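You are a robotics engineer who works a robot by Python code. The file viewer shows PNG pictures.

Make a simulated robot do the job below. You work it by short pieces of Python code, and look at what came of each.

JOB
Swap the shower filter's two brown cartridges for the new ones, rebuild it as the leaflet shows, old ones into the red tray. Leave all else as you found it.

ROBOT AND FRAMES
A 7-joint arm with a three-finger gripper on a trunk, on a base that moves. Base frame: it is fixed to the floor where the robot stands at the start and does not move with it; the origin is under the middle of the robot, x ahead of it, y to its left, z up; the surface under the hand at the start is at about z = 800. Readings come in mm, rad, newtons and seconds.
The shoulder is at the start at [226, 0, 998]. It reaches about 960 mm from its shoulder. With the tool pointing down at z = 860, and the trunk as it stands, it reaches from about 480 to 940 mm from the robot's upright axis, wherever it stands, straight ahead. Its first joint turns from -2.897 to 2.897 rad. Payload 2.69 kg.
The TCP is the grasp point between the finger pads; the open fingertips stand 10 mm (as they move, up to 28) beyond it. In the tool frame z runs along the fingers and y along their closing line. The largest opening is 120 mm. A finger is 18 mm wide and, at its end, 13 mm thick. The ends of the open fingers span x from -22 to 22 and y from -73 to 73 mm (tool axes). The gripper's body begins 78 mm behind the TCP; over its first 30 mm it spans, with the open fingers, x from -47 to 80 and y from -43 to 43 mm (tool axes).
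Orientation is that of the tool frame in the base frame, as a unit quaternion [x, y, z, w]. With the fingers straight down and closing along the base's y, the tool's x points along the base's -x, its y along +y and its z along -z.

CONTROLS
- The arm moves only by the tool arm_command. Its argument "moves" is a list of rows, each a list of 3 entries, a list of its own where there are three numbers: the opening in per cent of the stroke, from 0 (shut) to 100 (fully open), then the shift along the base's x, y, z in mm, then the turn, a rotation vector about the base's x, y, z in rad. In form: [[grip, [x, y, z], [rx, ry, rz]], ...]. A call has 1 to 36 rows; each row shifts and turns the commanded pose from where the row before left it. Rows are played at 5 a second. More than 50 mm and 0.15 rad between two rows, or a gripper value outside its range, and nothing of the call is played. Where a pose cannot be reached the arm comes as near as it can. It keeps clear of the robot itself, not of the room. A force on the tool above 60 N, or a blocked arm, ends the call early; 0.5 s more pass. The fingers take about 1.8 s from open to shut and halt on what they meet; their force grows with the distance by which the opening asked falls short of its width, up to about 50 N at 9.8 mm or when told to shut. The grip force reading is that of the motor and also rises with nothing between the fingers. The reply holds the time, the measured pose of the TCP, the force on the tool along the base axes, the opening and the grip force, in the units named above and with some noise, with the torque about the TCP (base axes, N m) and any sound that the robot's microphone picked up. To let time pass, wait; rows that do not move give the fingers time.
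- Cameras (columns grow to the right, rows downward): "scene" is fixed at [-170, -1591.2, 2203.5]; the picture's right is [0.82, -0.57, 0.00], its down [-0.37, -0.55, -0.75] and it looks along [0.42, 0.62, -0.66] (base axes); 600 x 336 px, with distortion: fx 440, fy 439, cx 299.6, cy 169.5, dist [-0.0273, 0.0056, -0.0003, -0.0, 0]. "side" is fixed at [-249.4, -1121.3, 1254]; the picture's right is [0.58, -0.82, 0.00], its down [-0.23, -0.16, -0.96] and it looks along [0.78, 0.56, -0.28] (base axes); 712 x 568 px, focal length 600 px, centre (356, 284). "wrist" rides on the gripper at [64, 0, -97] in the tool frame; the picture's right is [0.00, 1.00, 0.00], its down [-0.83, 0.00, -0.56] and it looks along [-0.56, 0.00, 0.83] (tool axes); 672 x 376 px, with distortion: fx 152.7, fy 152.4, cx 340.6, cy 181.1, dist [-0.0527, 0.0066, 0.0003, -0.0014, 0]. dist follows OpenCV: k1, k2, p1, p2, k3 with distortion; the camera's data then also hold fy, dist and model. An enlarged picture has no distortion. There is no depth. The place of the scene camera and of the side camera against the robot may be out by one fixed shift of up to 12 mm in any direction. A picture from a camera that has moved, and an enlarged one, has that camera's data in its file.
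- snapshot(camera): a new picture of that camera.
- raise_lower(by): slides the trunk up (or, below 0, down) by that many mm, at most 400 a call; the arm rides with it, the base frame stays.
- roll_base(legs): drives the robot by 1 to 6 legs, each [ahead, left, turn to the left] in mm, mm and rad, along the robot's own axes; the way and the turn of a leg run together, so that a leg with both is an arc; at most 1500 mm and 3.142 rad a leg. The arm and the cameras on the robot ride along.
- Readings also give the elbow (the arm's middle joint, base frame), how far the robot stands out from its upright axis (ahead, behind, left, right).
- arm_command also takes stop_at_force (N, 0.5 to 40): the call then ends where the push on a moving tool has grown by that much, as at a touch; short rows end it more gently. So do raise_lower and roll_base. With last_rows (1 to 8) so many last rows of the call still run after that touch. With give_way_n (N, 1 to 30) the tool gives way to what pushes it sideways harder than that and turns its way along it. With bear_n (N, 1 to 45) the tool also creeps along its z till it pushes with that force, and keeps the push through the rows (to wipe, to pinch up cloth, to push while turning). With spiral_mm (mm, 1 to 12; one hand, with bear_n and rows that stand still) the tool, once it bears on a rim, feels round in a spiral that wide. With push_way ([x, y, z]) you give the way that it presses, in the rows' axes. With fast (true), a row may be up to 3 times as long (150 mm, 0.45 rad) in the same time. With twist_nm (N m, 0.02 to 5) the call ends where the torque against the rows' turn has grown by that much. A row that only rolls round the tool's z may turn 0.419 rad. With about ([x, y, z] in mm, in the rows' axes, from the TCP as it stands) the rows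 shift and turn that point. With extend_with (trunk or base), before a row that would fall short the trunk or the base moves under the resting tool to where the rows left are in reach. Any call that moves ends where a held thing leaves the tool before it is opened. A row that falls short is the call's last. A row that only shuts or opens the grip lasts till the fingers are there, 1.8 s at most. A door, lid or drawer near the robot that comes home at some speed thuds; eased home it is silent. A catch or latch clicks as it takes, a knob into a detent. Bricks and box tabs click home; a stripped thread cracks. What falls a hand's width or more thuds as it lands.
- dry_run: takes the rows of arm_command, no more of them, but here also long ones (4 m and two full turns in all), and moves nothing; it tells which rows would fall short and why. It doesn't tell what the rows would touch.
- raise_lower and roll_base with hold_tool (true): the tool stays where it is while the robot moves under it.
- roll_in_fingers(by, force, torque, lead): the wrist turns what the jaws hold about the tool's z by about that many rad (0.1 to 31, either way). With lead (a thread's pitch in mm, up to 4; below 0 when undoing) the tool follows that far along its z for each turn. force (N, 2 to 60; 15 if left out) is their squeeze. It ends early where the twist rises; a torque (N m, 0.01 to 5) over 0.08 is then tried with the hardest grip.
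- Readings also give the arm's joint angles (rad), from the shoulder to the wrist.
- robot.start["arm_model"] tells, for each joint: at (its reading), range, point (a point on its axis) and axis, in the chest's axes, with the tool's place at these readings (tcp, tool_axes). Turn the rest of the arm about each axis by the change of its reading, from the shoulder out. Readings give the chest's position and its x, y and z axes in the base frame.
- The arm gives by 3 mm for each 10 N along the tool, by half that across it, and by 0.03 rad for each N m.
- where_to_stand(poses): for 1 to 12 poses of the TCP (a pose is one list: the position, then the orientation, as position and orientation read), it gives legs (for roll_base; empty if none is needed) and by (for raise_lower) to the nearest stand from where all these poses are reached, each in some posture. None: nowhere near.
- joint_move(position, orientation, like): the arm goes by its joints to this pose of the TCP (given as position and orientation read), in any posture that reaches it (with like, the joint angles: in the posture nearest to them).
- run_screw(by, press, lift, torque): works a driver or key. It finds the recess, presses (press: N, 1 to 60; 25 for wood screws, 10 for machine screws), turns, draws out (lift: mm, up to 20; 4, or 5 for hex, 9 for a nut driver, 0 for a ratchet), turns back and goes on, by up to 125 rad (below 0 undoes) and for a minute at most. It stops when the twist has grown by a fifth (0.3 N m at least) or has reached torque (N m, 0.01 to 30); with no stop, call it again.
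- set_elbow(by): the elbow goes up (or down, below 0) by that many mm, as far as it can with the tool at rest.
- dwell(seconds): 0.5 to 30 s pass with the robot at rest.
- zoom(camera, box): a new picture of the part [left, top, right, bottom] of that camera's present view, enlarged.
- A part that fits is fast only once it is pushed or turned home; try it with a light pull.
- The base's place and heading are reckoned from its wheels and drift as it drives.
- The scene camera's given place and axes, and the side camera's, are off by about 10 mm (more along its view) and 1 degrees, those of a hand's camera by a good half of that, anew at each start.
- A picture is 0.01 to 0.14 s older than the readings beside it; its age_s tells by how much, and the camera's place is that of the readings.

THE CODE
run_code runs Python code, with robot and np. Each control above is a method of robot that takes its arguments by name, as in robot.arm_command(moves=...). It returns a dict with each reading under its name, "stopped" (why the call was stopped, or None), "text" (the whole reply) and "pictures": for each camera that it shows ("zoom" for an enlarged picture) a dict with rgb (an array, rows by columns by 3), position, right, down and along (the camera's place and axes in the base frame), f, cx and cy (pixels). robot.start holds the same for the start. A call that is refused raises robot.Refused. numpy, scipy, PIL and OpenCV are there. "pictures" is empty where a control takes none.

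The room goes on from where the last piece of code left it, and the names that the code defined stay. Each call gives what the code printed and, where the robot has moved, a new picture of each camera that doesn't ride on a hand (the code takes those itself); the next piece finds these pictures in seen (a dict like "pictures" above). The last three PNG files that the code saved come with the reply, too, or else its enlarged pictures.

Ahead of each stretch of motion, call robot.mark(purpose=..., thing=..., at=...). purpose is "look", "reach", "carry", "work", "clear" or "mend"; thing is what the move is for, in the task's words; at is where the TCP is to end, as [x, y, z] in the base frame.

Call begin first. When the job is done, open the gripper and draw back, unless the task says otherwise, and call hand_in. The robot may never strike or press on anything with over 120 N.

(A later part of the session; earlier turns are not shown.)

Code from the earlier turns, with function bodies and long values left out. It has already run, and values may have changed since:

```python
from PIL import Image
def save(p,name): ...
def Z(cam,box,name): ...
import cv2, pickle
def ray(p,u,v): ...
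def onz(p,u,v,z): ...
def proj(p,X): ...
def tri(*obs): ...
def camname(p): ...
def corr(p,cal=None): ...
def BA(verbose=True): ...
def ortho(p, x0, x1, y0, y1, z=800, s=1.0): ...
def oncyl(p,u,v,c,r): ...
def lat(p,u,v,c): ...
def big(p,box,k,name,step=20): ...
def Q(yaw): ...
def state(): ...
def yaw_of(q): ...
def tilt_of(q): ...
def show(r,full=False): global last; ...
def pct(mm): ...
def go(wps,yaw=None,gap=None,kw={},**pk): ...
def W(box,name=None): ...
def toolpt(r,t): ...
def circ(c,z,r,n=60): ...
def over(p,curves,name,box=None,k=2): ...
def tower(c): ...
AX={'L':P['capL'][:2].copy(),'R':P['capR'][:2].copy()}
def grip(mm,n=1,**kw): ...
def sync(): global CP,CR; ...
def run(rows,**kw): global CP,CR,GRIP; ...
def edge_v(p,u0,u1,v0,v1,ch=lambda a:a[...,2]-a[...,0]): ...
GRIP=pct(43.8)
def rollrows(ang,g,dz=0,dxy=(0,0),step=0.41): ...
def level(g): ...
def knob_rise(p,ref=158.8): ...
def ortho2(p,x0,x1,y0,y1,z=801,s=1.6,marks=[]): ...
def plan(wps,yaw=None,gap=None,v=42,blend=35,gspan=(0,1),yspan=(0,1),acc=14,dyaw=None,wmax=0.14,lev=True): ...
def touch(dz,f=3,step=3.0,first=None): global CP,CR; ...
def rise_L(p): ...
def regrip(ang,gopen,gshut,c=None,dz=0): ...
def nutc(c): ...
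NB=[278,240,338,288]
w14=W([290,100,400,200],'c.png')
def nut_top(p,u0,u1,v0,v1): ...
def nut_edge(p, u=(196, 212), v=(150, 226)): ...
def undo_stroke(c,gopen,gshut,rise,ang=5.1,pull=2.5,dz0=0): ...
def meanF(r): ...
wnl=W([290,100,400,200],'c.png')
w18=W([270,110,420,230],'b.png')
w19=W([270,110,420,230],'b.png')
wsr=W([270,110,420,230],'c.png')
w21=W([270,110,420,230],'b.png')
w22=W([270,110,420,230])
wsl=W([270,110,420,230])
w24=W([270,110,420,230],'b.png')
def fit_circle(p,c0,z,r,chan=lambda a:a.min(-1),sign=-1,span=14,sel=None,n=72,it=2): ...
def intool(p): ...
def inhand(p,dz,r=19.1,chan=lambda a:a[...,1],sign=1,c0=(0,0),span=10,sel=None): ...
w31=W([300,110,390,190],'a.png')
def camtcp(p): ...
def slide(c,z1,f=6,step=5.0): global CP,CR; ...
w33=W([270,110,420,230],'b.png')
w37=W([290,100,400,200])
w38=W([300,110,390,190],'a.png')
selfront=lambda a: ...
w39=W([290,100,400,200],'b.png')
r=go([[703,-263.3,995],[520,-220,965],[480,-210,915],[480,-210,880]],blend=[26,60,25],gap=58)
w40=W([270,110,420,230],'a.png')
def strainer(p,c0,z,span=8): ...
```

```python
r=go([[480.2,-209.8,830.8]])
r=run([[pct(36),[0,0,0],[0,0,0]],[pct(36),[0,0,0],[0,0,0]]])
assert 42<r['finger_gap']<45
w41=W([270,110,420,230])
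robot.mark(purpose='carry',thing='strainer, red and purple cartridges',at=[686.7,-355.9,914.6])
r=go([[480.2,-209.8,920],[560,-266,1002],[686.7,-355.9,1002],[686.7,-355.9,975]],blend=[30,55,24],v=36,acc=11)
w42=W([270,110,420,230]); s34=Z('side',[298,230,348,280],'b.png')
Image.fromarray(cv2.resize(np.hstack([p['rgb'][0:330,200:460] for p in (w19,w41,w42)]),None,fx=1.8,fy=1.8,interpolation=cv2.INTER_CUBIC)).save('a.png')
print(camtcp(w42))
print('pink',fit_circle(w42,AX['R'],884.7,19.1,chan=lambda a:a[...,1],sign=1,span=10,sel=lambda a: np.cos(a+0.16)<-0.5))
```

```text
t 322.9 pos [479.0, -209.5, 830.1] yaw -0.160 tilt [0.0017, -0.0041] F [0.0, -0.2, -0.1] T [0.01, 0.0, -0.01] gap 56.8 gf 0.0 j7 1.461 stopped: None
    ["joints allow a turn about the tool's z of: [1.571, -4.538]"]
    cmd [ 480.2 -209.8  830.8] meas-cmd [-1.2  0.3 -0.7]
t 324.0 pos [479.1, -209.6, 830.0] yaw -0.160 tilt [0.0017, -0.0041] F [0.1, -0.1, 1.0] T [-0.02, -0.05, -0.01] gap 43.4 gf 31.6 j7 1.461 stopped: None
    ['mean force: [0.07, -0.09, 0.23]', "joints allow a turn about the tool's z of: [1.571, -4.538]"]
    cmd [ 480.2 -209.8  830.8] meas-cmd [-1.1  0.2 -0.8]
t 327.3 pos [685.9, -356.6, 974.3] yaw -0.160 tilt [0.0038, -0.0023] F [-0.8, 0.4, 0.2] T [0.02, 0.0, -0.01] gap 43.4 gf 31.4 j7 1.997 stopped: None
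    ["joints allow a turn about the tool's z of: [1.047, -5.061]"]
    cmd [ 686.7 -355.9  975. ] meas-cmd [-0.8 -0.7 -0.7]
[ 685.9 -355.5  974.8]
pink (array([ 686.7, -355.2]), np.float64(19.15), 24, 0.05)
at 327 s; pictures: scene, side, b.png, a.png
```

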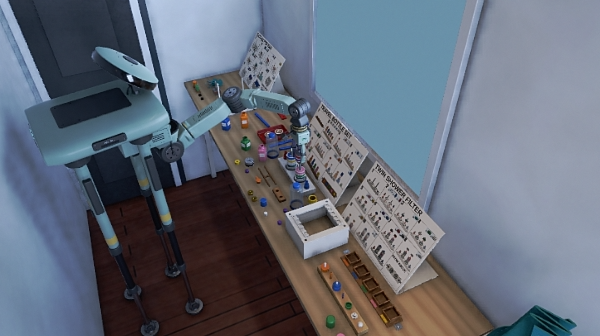

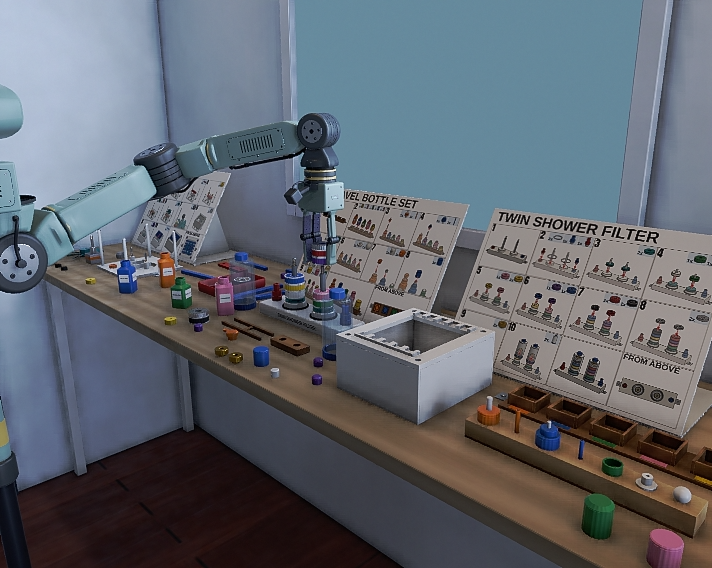

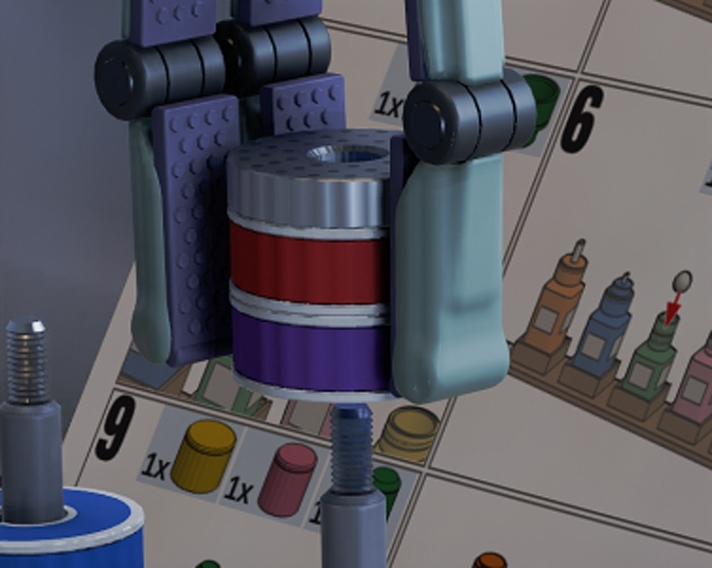

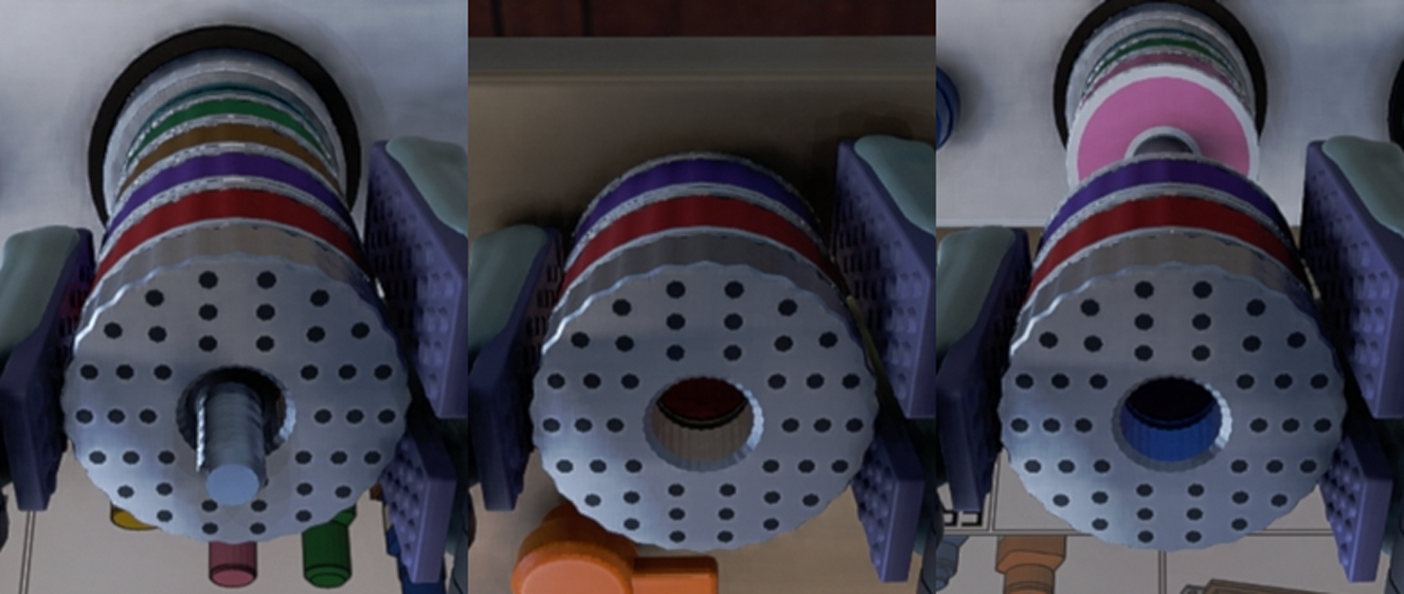

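```python
r=slide([686.5,-355.8],909)
s35=Z('side',[290,245,360,315],'a.png'); w43=W([270,110,420,230],'b.png')
```

```text
t 330.9 pos [684.8, -355.3, 913.7] yaw -0.160 tilt [0.0017, -0.0041] F [0.0, 0.5, 2.0] T [-0.02, -0.02, 0.0] gap 43.4 gf 31.6 j7 1.958 stopped: stopped in row 14: the force on the tool changed by as much as was asked; the commanded pose now lies on the row's line, as far along as the tool got
    ["joints allow a turn about the tool's z of: [1.047, -5.061]", "stopped in row 14: the force on the tool changed by as much as was asked; the commanded pose now lies on the row's line, as far along as the tool got"]
    cmd [ 684.8 -355.3  913.7] meas-cmd [0. 0. 0.]
at 331 s; pictures: scene, side, a.png, b.png
```

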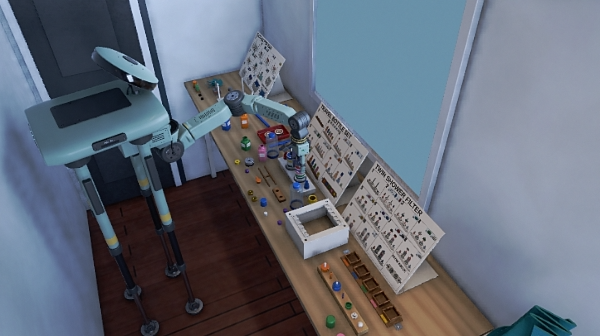

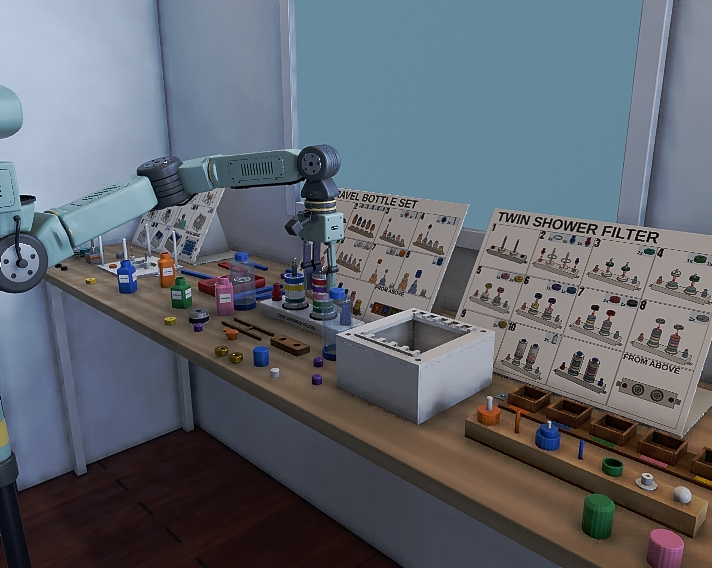

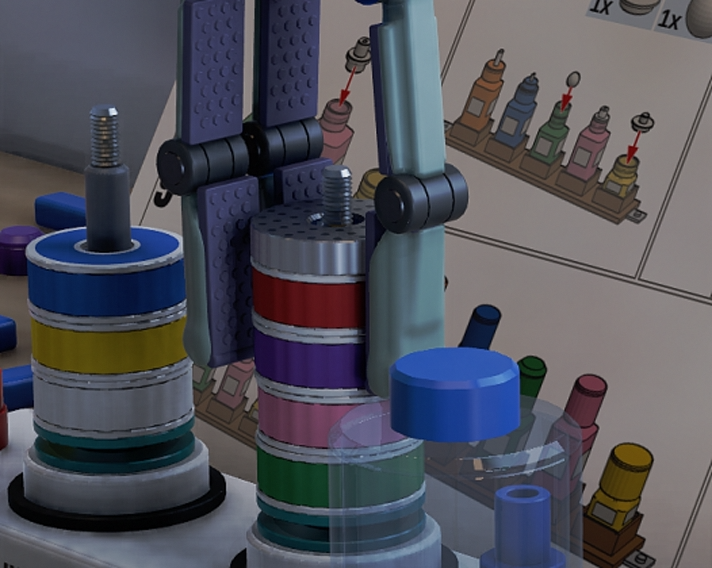

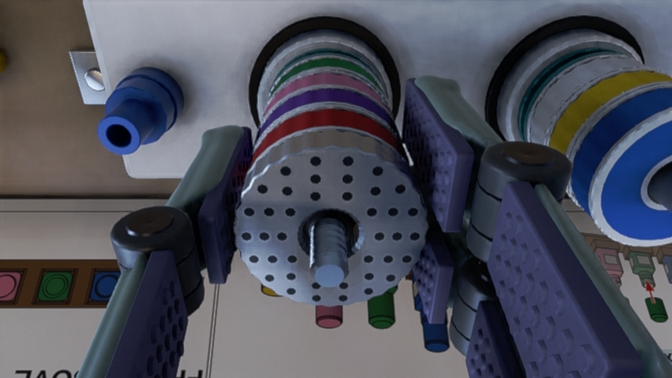

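```python
robot.mark(purpose='clear',thing='strainer, red and purple cartridges',at=[686.5,-355.8,985])
grip(56)
robot.mark(purpose='reach',thing='strainer and black cartridge',at=[562,-102.5,831.5])
r=go([[686.5,-355.8,1000],[575,-135,985],[562,-102.8,925],[562,-102.8,868]],blend=[26,60,30],gap=58)
w44=W([270,110,420,230],'a.png')
over(w44,[circ([562,-102.5],826,22),circ([562,-102.5],826,7.5)],'a.png')
print(camtcp(w44),camtcp(wsl))
```

```text
t 331.4 pos [684.8, -355.3, 913.7] yaw -0.160 tilt [0.0017, -0.0041] F [-1.1, 0.7, 0.3] T [-0.02, -0.01, -0.03] gap 56.0 gf 0.4 j7 1.957 stopped: None
    ['mean force: [-0.16, 0.45, 0.07]', "joints allow a turn about the tool's z of: [1.047, -5.061]"]
    cmd [ 686.5 -355.8  913.7] meas-cmd [-1.7  0.5  0. ]
t 334.7 pos [561.6, -100.2, 866.0] yaw -0.164 tilt [0.0, 0.0] F [0.3, 0.1, 0.7] T [0.02, -0.02, 0.03] gap 57.1 gf 0.0 j7 1.866 stopped: None
    ["joints allow a turn about the tool's z of: [1.222, -5.061]"]
    cmd [ 562.  -102.8  868. ] meas-cmd [-0.4  2.6 -2. ]
[ 561.3 -102.3  866.4] [ 561.6 -102.4  832.6]
at 335 s; pictures: scene, side, a.png
```

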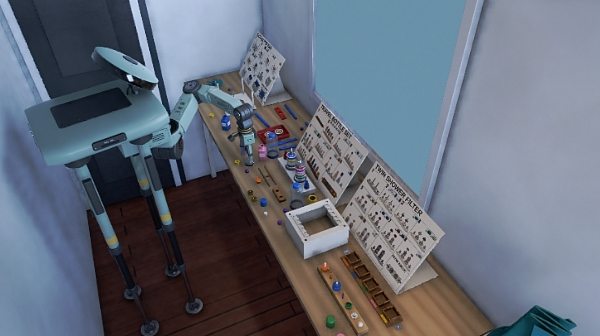

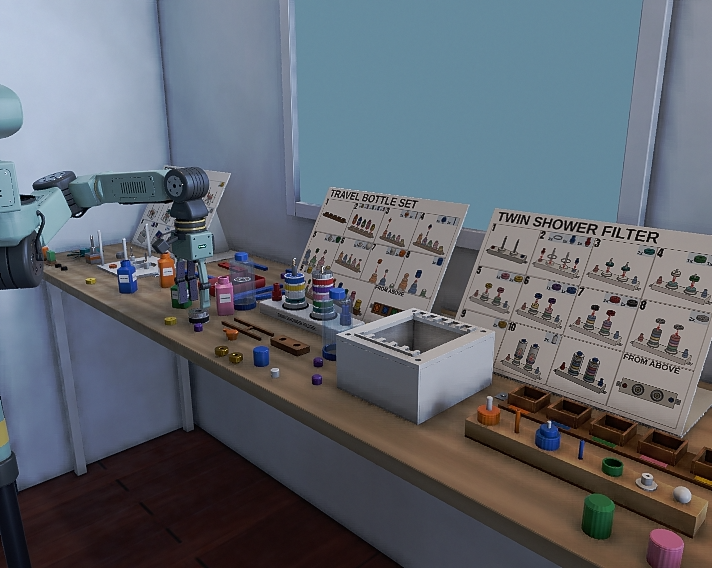

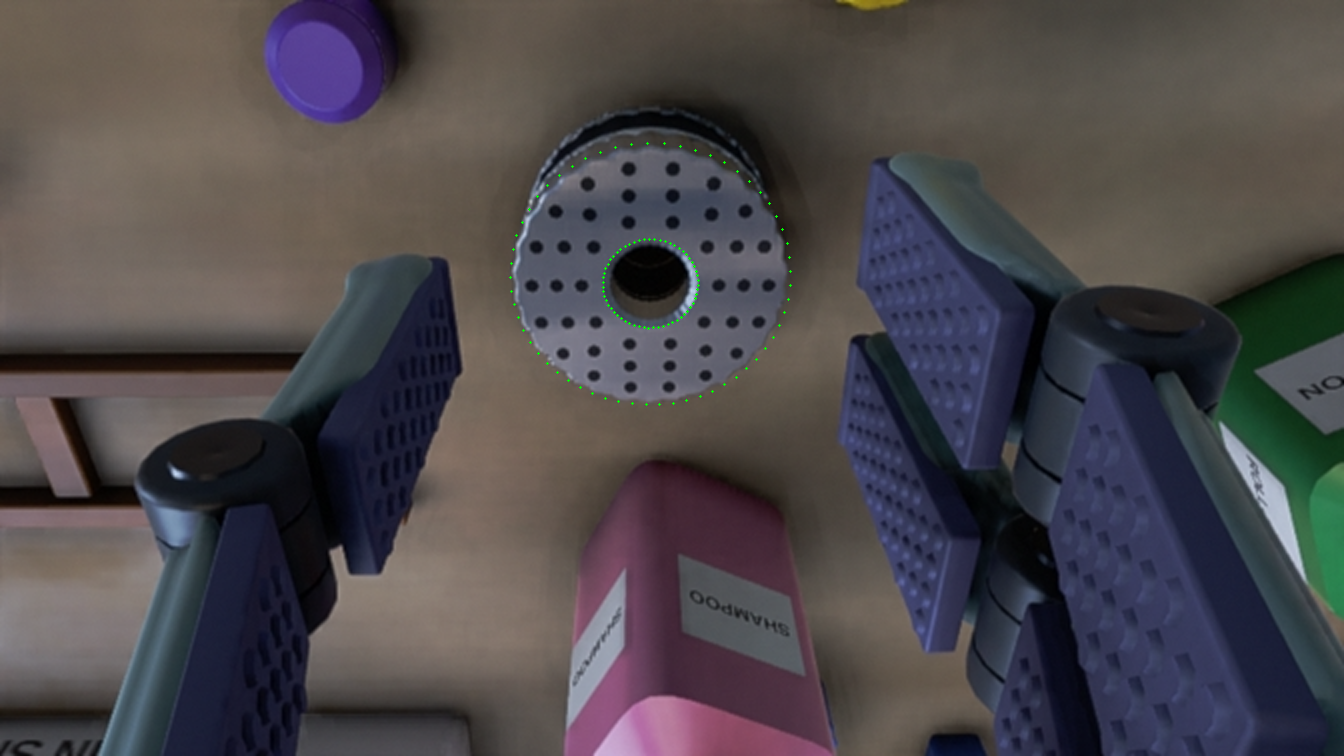

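```python
r=go([[562.6,-103,832.3]])
r=run([[pct(36),[0,0,0],[0,0,0]],[pct(36),[0,0,0],[0,0,0]]])
assert 42<r['finger_gap']<45
w45=W([270,110,420,230])
robot.mark(purpose='carry',thing='strainer and black cartridge',at=[702.3,-263,931])
r=go([[562.6,-103,930],[595,-150,1003],[702.8,-263.1,1003],[702.8,-263.1,976]],blend=[30,50,24],v=36,acc=11)
w46=W([270,110,420,230]); s36=Z('side',[270,228,320,278],'b.png')
Image.fromarray(cv2.resize(np.hstack([p['rgb'][0:330,200:460] for p in (w22,w45,w46)]),None,fx=1.8,fy=1.8,interpolation=cv2.INTER_CUBIC)).save('a.png')
print(camtcp(w46))
print('blue',fit_circle(w46,AX['L'],900.8,19.1,chan=lambda a:a[...,0],sign=1,span=10,sel=lambda a: np.cos(a+0.16)<-0.5))
```

```text
t 335.9 pos [561.9, -102.0, 831.7] yaw -0.160 tilt [0.002, -0.0002] F [-0.1, 0.2, 0.2] T [-0.04, 0.01, -0.03] gap 57.1 gf 0.0 j7 1.857 stopped: None
    ["joints allow a turn about the tool's z of: [1.047, -4.887]"]
    cmd [ 562.6 -103.   832.3] meas-cmd [-0.7  1.  -0.6]
t 337.1 pos [561.9, -101.9, 831.7] yaw -0.160 tilt [0.0018, -0.0022] F [0.2, -0.5, -0.3] T [-0.03, -0.01, 0.04] gap 43.1 gf 29.4 j7 1.857 stopped: None
    ['mean force: [0.22, 0.04, 0.09]', "joints allow a turn about the tool's z of: [1.047, -4.887]"]
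    cmd [ 562.6 -103.   832.3] meas-cmd [-0.7  1.1 -0.6]
t 340.3 pos [703.2, -262.8, 974.6] yaw -0.160 tilt [0.004, -0.0003] F [-0.2, -0.6, -0.4] T [0.0, 0.04, 0.04] gap 43.1 gf 29.2 j7 2.058 stopped: None
    ["joints allow a turn about the tool's z of: [0.873, -5.061]"]
    cmd [ 702.8 -263.1  976. ] meas-cmd [ 0.4  0.3 -1.4]
[ 702.1 -263.5  974.7]
blue (array([ 701.3, -262.5]), np.float64(19.03), 24, 0.03)
at 340 s; pictures: scene, side, b.png, a.png
```

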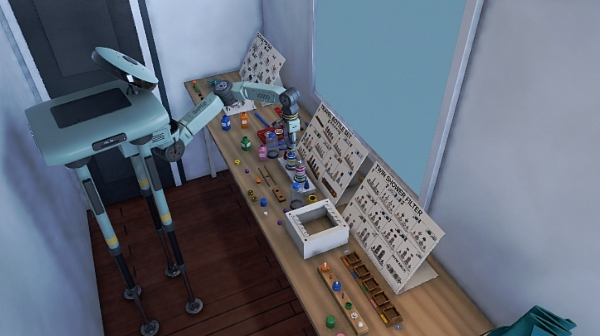

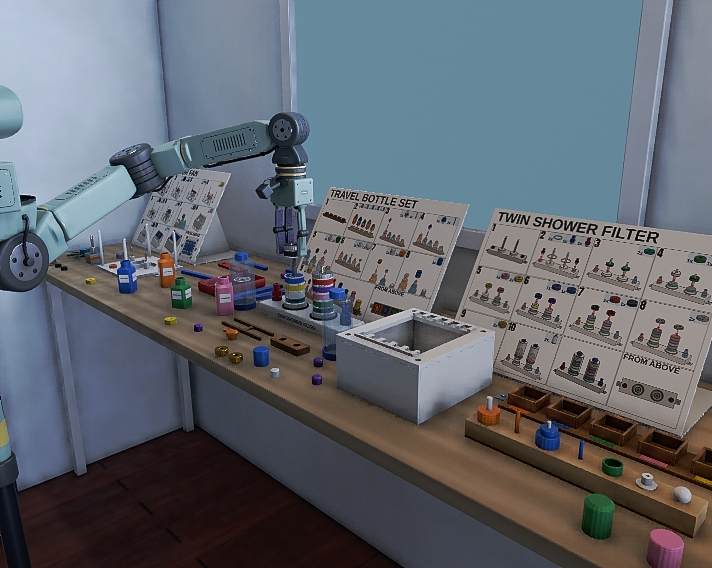

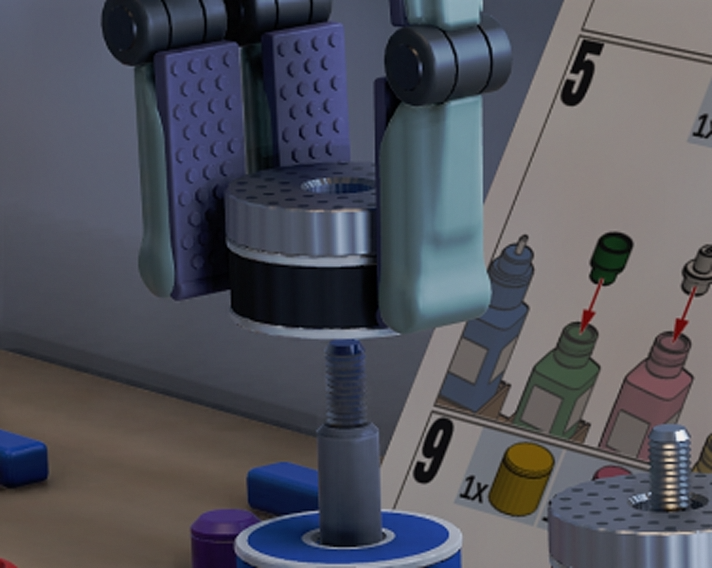

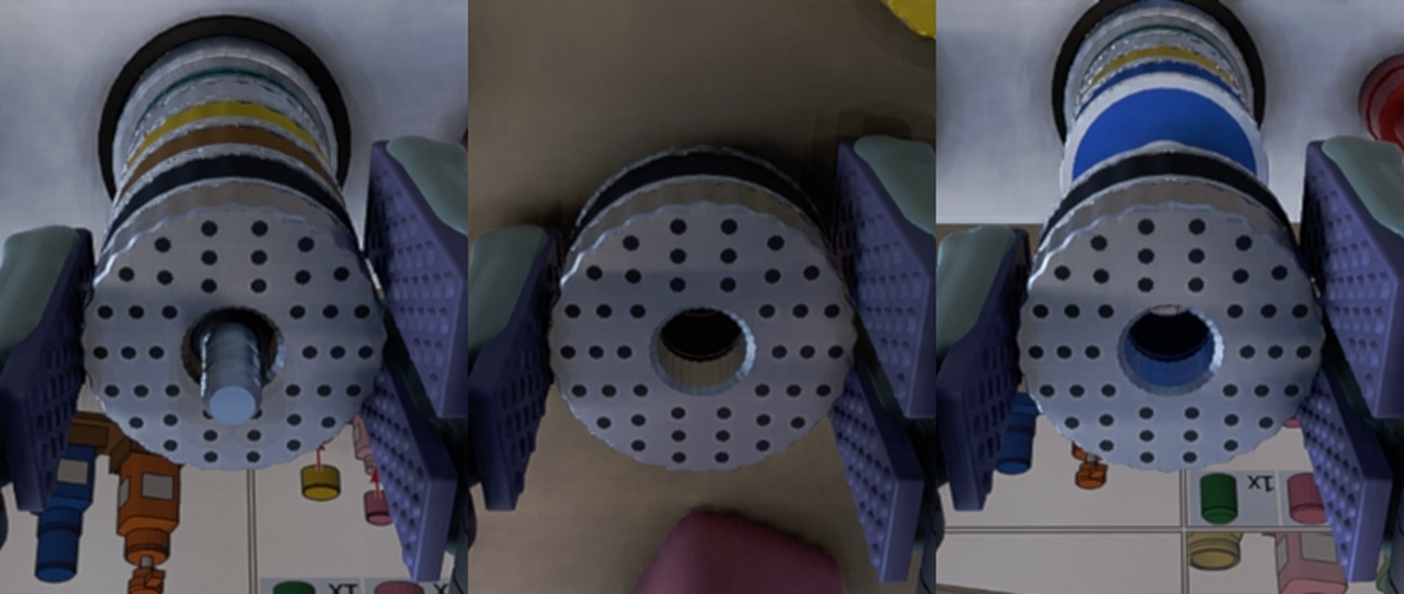

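```python
r=slide([702.6,-263.0],925)
s37=Z('side',[265,240,335,310],'a.png'); w47=W([270,110,420,230],'b.png')
```

```text
t 343.2 pos [701.4, -264.6, 930.1] yaw -0.160 tilt [0.0038, -0.0023] F [0.1, 0.4, 1.1] T [0.01, -0.01, -0.01] gap 43.1 gf 29.6 j7 2.03 stopped: stopped in row 11: the force on the tool changed by as much as was asked; the commanded pose now lies on the row's line, as far along as the tool got
    ["joints allow a turn about the tool's z of: [0.873, -5.061]", "stopped in row 11: the force on the tool changed by as much as was asked; the commanded pose now lies on the row's line, as far along as the tool got"]
    cmd [ 701.4 -264.6  930.1] meas-cmd [0. 0. 0.]
at 343 s; pictures: scene, side, a.png, b.png
```

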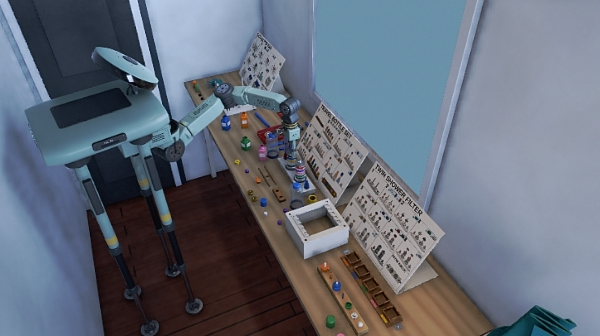

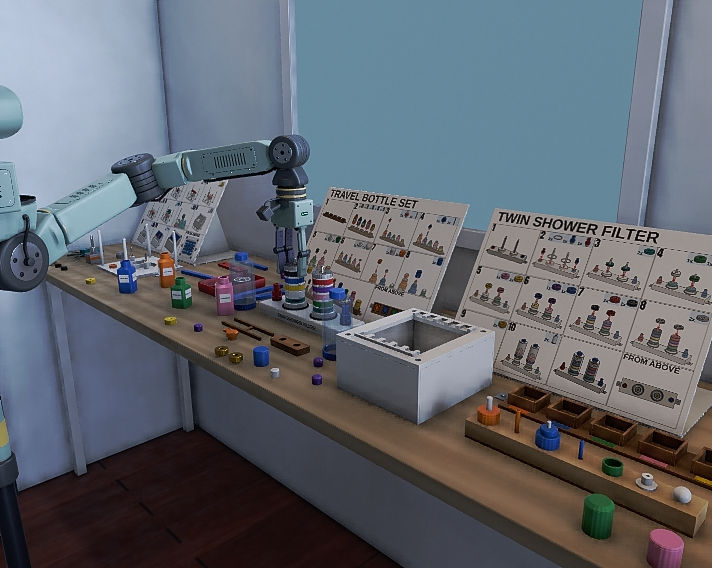

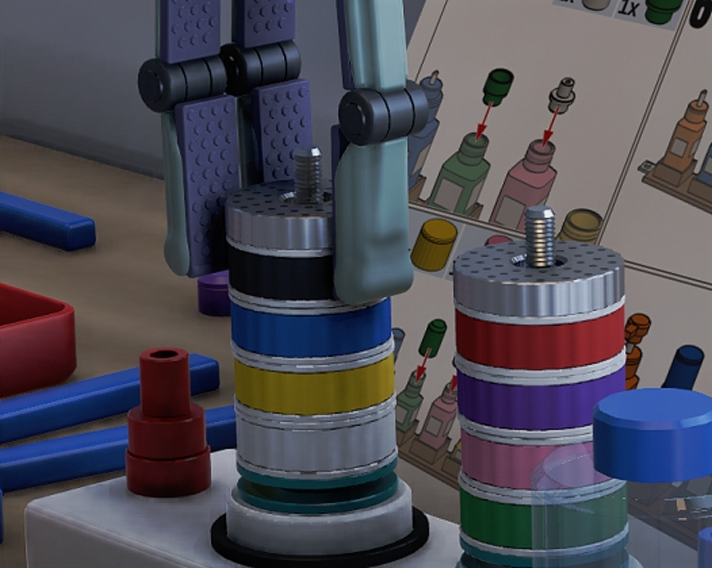

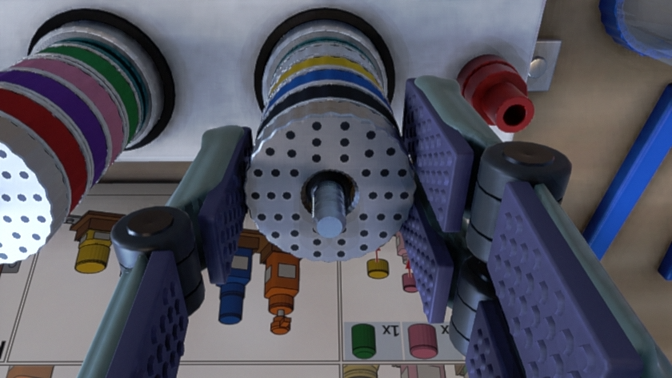

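```python
robot.mark(purpose='clear',thing='strainer and black cartridge',at=[702.6,-263,985])
grip(54)
robot.mark(purpose='reach',thing='brass nut by the red nozzle',at=[462,-288,830])
r=go([[702.6,-263,998],[500,-284,965],[462,-288,905],[462,-288,858]],gap=39,gspan=(0.2,0.6),dyaw=1.57,yspan=(0.15,0.85),blend=[26,70,30],wmax=0.148,acc=15)
w48=W([290,100,400,200],'a.png')
def nutfit(p,c0,z,span=8): return fit_circle(p,c0,z,12.6,chan=lambda a:a[...,0]+a[...,1]-2*a[...,2],sign=-1,span=span,sel=None)
over(w48,[circ([461.8,-287.8],816,13),circ([461.8,-287.8],816,4.7)],'a.png')
over(wnl,[circ([461.8,-287.8],816,13),circ([461.8,-287.8],816,4.7)],'b.png')
print(camtcp(w48),camtcp(wnl))
for nm,p,uv in (('L',w47,(328,226)),('L',w39,(328,363)),('L',w21,(329,224)),('L',w33,(329,269)),('R',w43,(329,275)),('R',w19,(329,268)),('R',w24,(329,328)),('R',w18,(329,268))):
    print(nm,onz(corr(p),*uv,939.3),camtcp(p),p['tcp'])
```

```text
t 343.7 pos [701.4, -264.5, 930.0] yaw -0.160 tilt [0.0038, -0.0023] F [0.2, -0.1, 0.5] T [0.01, 0.0, -0.02] gap 53.9 gf 0.0 j7 2.03 stopped: None
    ['mean force: [0.29, -0.08, 0.33]', "joints allow a turn about the tool's z of: [0.873, -5.061]"]
    cmd [ 702.6 -263.   930.1] meas-cmd [-1.2 -1.5 -0.1]
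t 347.7 pos [461.4, -288.5, 858.2] yaw 1.405 tilt [0.0043, 0.0011] F [0.2, -0.4, 0.0] T [-0.01, 0.01, -0.01] gap 38.8 gf 0.1 j7 -0.23 stopped: None
    ["joints allow a turn about the tool's z of: [3.316, -2.793]"]
    cmd [ 462. -288.  858.] meas-cmd [-0.6 -0.5  0.2]
[ 461.2 -288.4  858. ] [ 461.4 -288.7  829. ]
L [ 700.4 -262.3  939.3] [ 701.6 -262.8  929.3] [ 701.4 -264.6  930.1]
L [ 700.4 -261.9  939.3] [ 701.5 -262.4  913.6] [ 702.6 -264.4  915. ]
L [ 701.7 -263.7  939.3] [ 701.9 -264.3  931.5] [ 701.5 -263.5  931.3]
L [ 701.4 -262.7  939.3] [ 700.5 -262.9  916.7] [ 701.2 -262.5  916.4]
R [ 685.5 -355.5  939.3] [ 686.  -355.8  913.2] [ 684.8 -355.3  913.7]
R [ 685.4 -356.2  939.3] [ 686.3 -356.7  914.7] [ 685.9 -355.8  914.6]
R [ 686.  -356.6  939.3] [ 686.5 -356.8  899.1] [ 687.5 -355.7  898.5]
R [ 685.6 -355.8  939.3] [ 687.  -356.4  914.1] [ 688.8 -355.8  914.2]
at 348 s; pictures: scene, side, a.png, b.png
```

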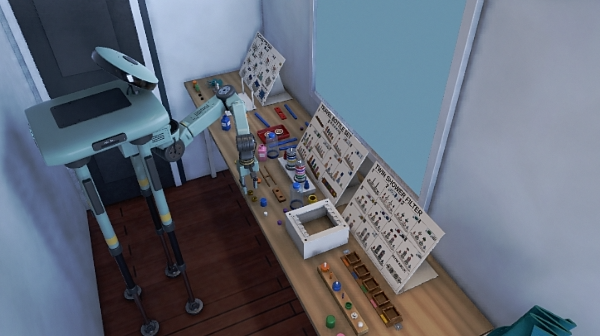

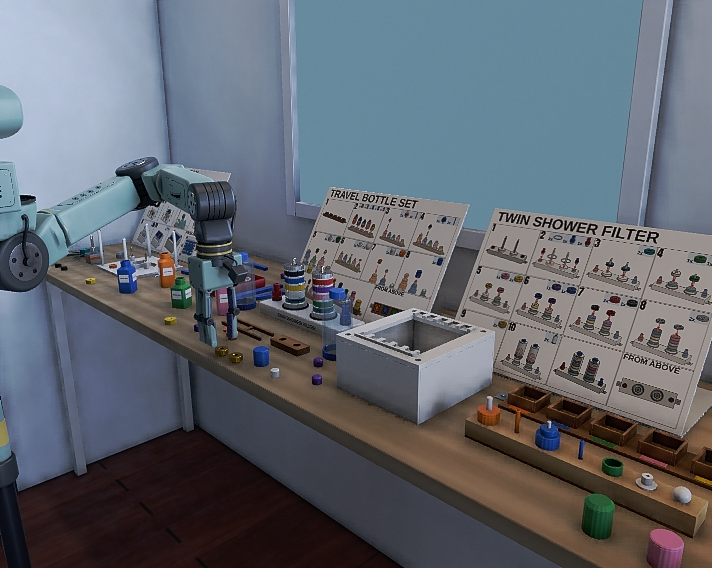

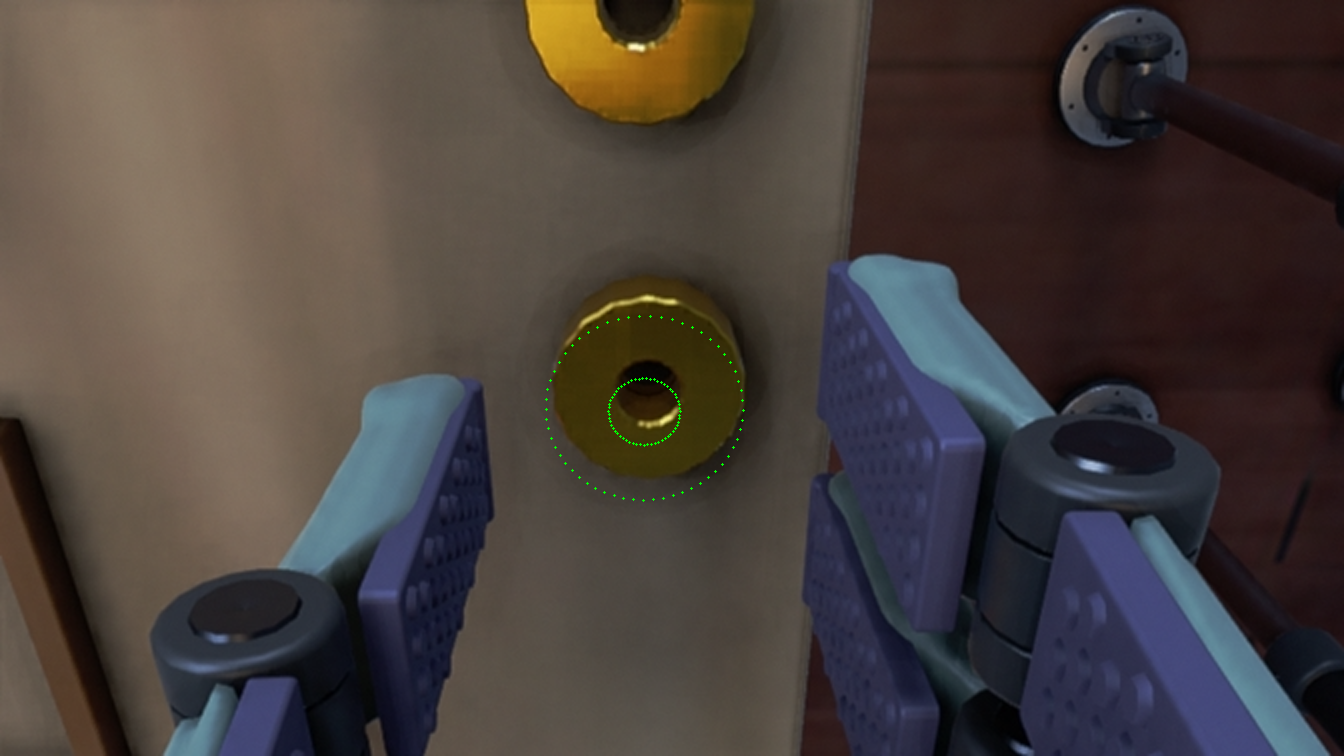

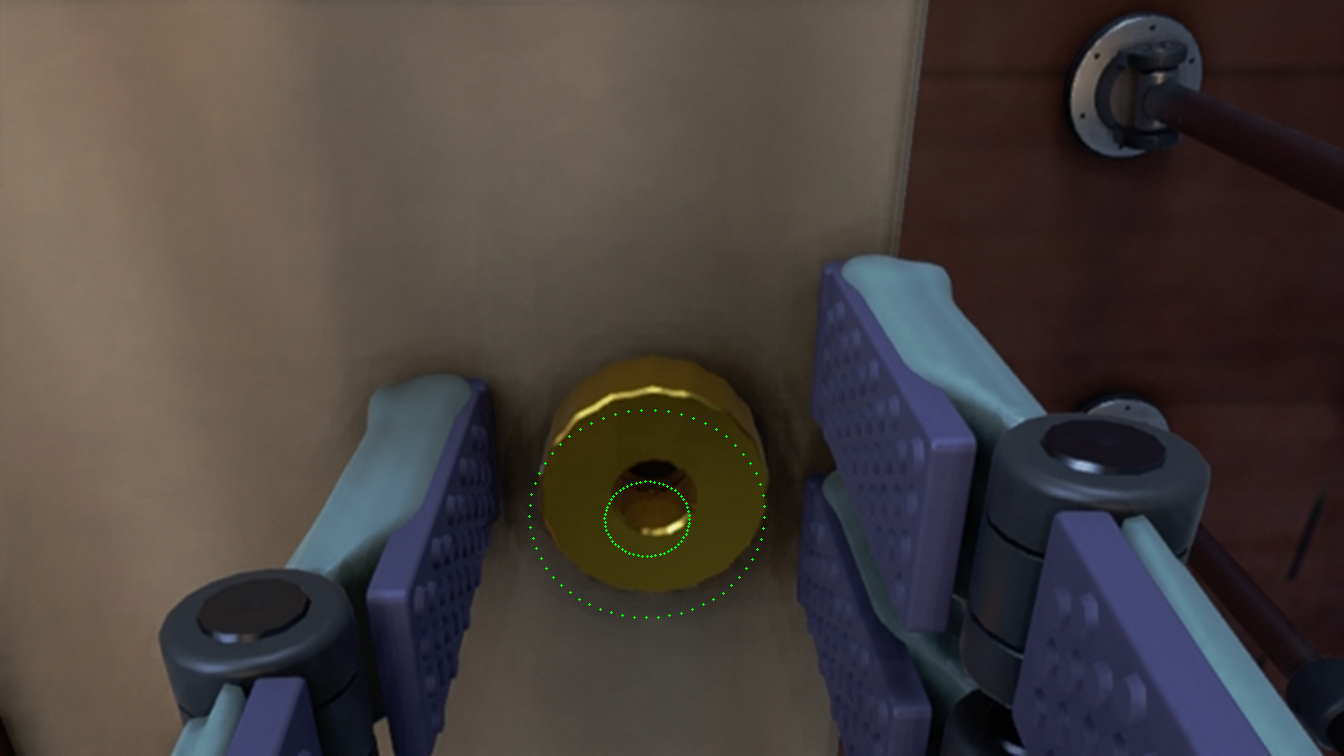

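```python
r=go([[462,-288.2,830.0]])
r=run([[pct(17),[0,0,0],[0,0,0]],[pct(17),[0,0,0],[0,0,0]]])
assert 24<r['finger_gap']<27
w49=W([290,100,400,200])
robot.mark(purpose='carry',thing='brass nut by the red nozzle',at=[702.5,-263,959])
r=go([[462,-288.2,905],[560,-278,1000],[702.6,-263,1000],[702.6,-263,974]],dyaw=3.07,yspan=(0.03,0.97),blend=[35,50,22],wmax=0.148,acc=18)
w50=W([290,100,400,200]); s38=Z('side',[270,232,320,282],'b.png')
Image.fromarray(cv2.resize(np.hstack([p['rgb'][0:376,200:460] for p in (w14,w49,w50)]),None,fx=1.8,fy=1.8,interpolation=cv2.INTER_CUBIC)).save('a.png')
print(camtcp(w50),camtcp(w14))
```

```text
t 348.6 pos [462.8, -287.4, 830.0] yaw 1.405 tilt [0.0043, 0.0011] F [0.2, -0.4, 0.0] T [-0.01, -0.04, 0.0] gap 38.8 gf 0.1 j7 -0.243 stopped: None
    ["joints allow a turn about the tool's z of: [3.316, -2.793]"]
    cmd [ 462.  -288.2  830. ] meas-cmd [ 0.8  0.8 -0. ]
t 349.9 pos [462.9, -287.4, 830.1] yaw 1.405 tilt [0.0043, 0.0011] F [-0.3, 0.8, 0.6] T [0.02, 0.02, -0.03] gap 24.9 gf 28.7 j7 -0.243 stopped: None
    ['mean force: [0.17, -0.21, 0.04]', "joints allow a turn about the tool's z of: [3.316, -2.793]"]
    cmd [ 462.  -288.2  830. ] meas-cmd [0.9 0.8 0.1]
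t 355.4 pos [701.0, -263.2, 974.3] yaw -1.809 tilt [0.0003, 0.0028] F [0.5, 0.3, -1.1] T [0.04, 0.01, 0.04] gap 24.9 gf 27.8 j7 -2.55 stopped: None
    ["joints allow a turn about the tool's z of: [5.585, -0.524]"]
    cmd [ 702.6 -263.   974. ] meas-cmd [-1.6 -0.2  0.3]
[ 700.9 -263.3  974.2] [ 702.9 -264.1  955.5]
at 355 s; pictures: scene, side, b.png, a.png
```

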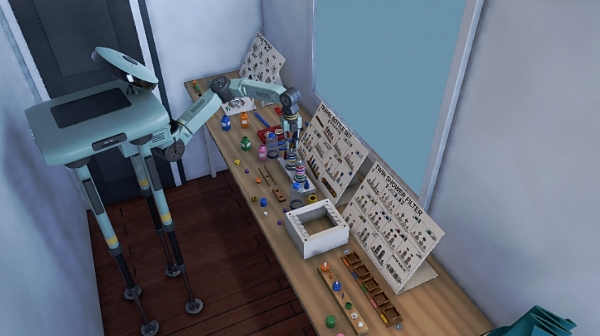

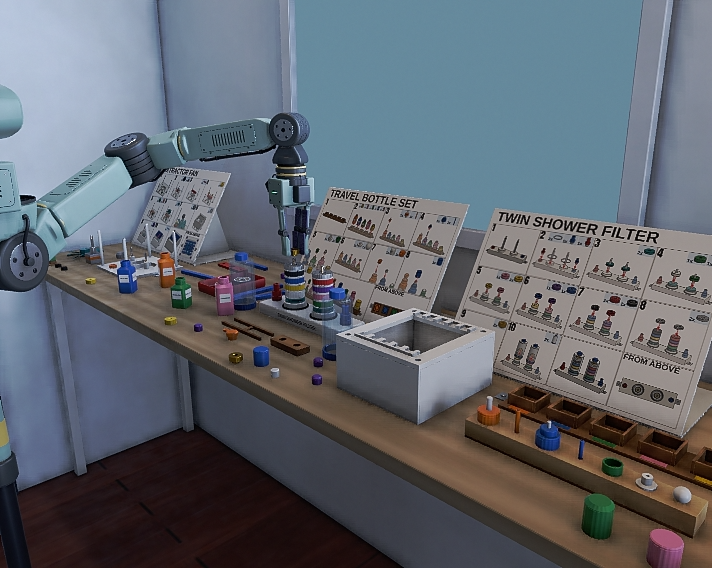

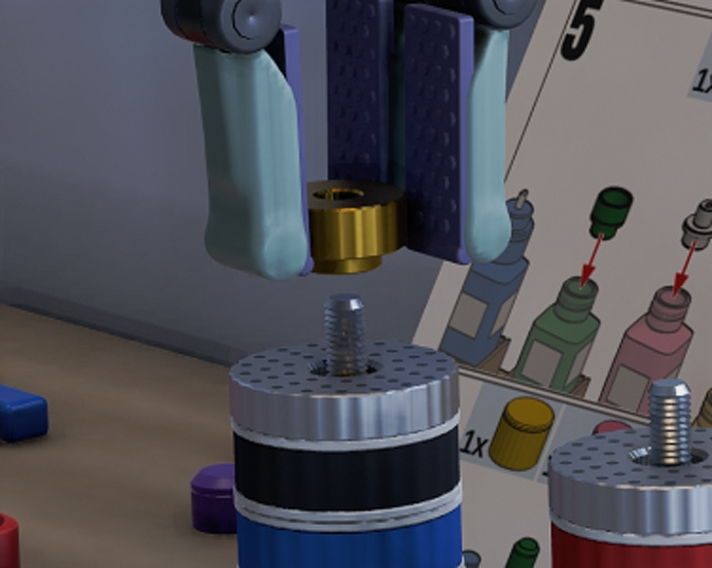

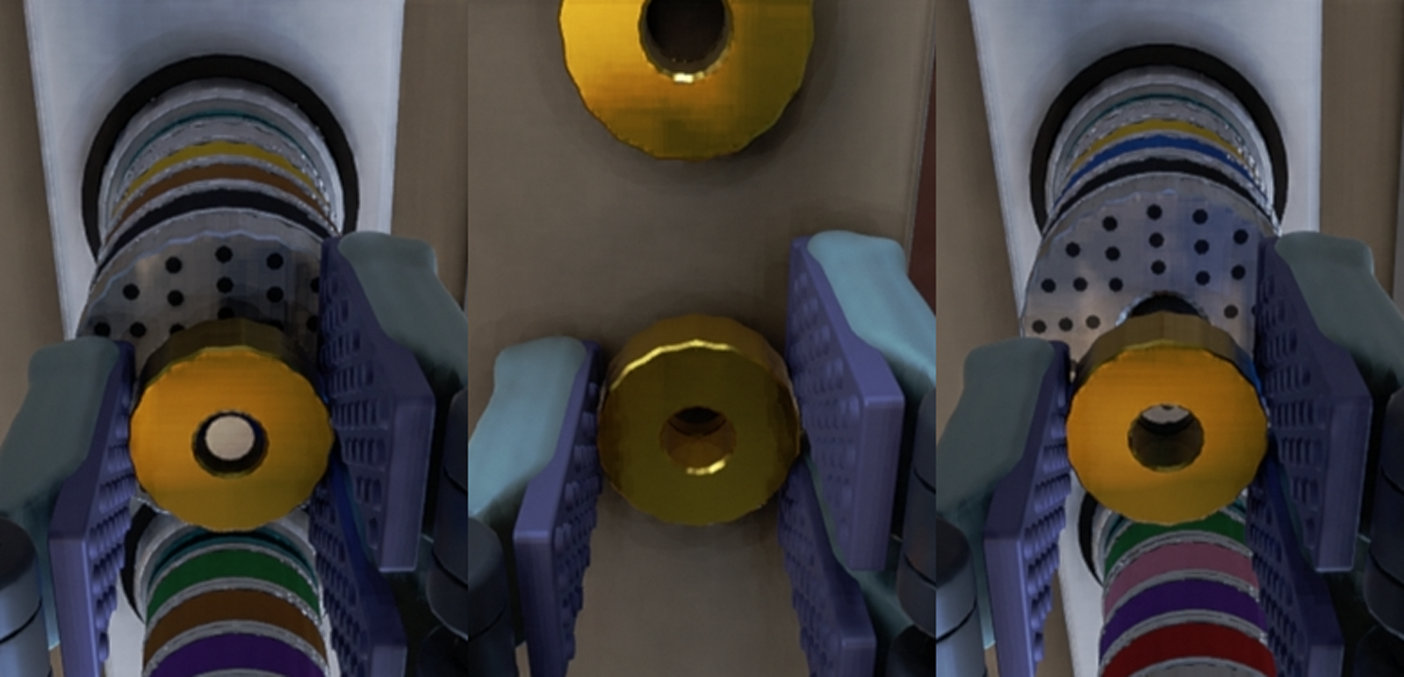

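```python
r=slide([703.4,-263.2],954,f=5,step=2.5)
n2=Z('side',NB,'a.png'); w51=W([290,100,400,200],'b.png'); print(nut_edge(n2,v=(140,230)))
```

```text
t 357.4 pos [703.0, -262.8, 959.6] yaw -1.809 tilt [-0.0012, 0.0016] F [-0.3, -0.2, -0.5] T [-0.01, -0.01, -0.01] gap 24.9 gf 27.3 j7 -2.557 stopped: stopped in row 8: the force on the tool changed by as much as was asked; the commanded pose now lies on the row's line, as far along as the tool got
    ["joints allow a turn about the tool's z of: [5.585, -0.524]", "stopped in row 8: the force on the tool changed by as much as was asked; the commanded pose now lies on the row's line, as far along as the tool got"]
    cmd [ 703.  -262.8  959.6] meas-cmd [0. 0. 0.]
197.2
at 357 s; pictures: scene, side, a.png, b.png
```

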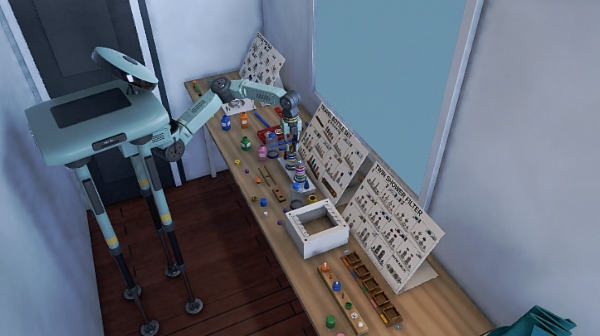

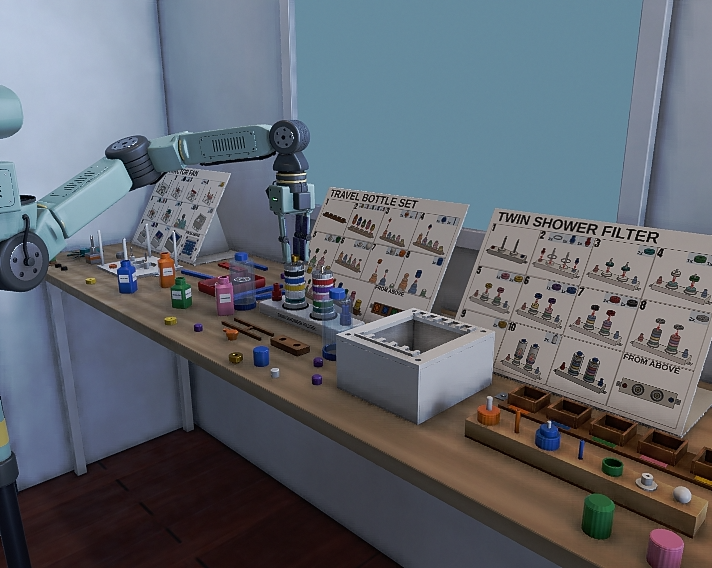

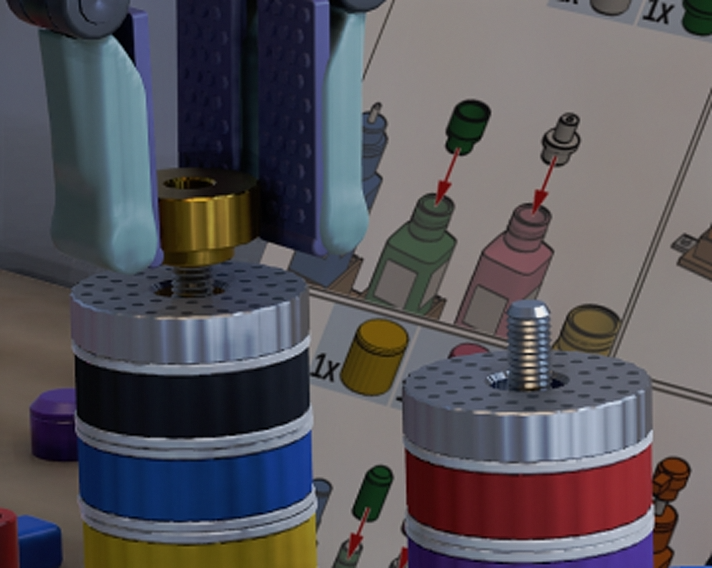

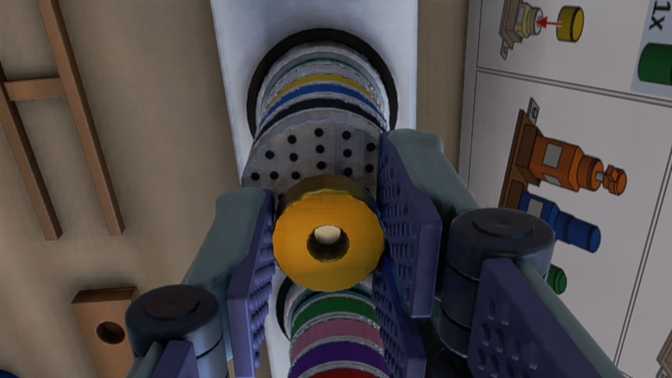

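```python
robot.mark(purpose='work',thing='brass nut by the red nozzle',at=[702.8,-263,954.5])
g=GRIP
r=run([[g,[-0.4,0.1,-1.3],[0,0,-0.08]]]+rollrows(-5.0,g,dz=-1.0),twist_nm=0.3)
p=Z('side',NB,'a.png'); w52=W([290,100,400,200],'b.png')
```

```text
t 360.6 pos [703.8, -263.3, 959.5] yaw -0.597 tilt [0.0046, -0.0056] F [5.8, -3.4, 3.1] T [-0.15, -0.1, 0.01] gap 24.9 gf 27.8 j7 2.475 stopped: None
    ["joints allow a turn about the tool's z of: [0.524, -5.585]"]
    cmd [ 703.  -263.1  957.3] meas-cmd [ 0.8 -0.2  2.2]
at 361 s; pictures: scene, side, a.png, b.png
```

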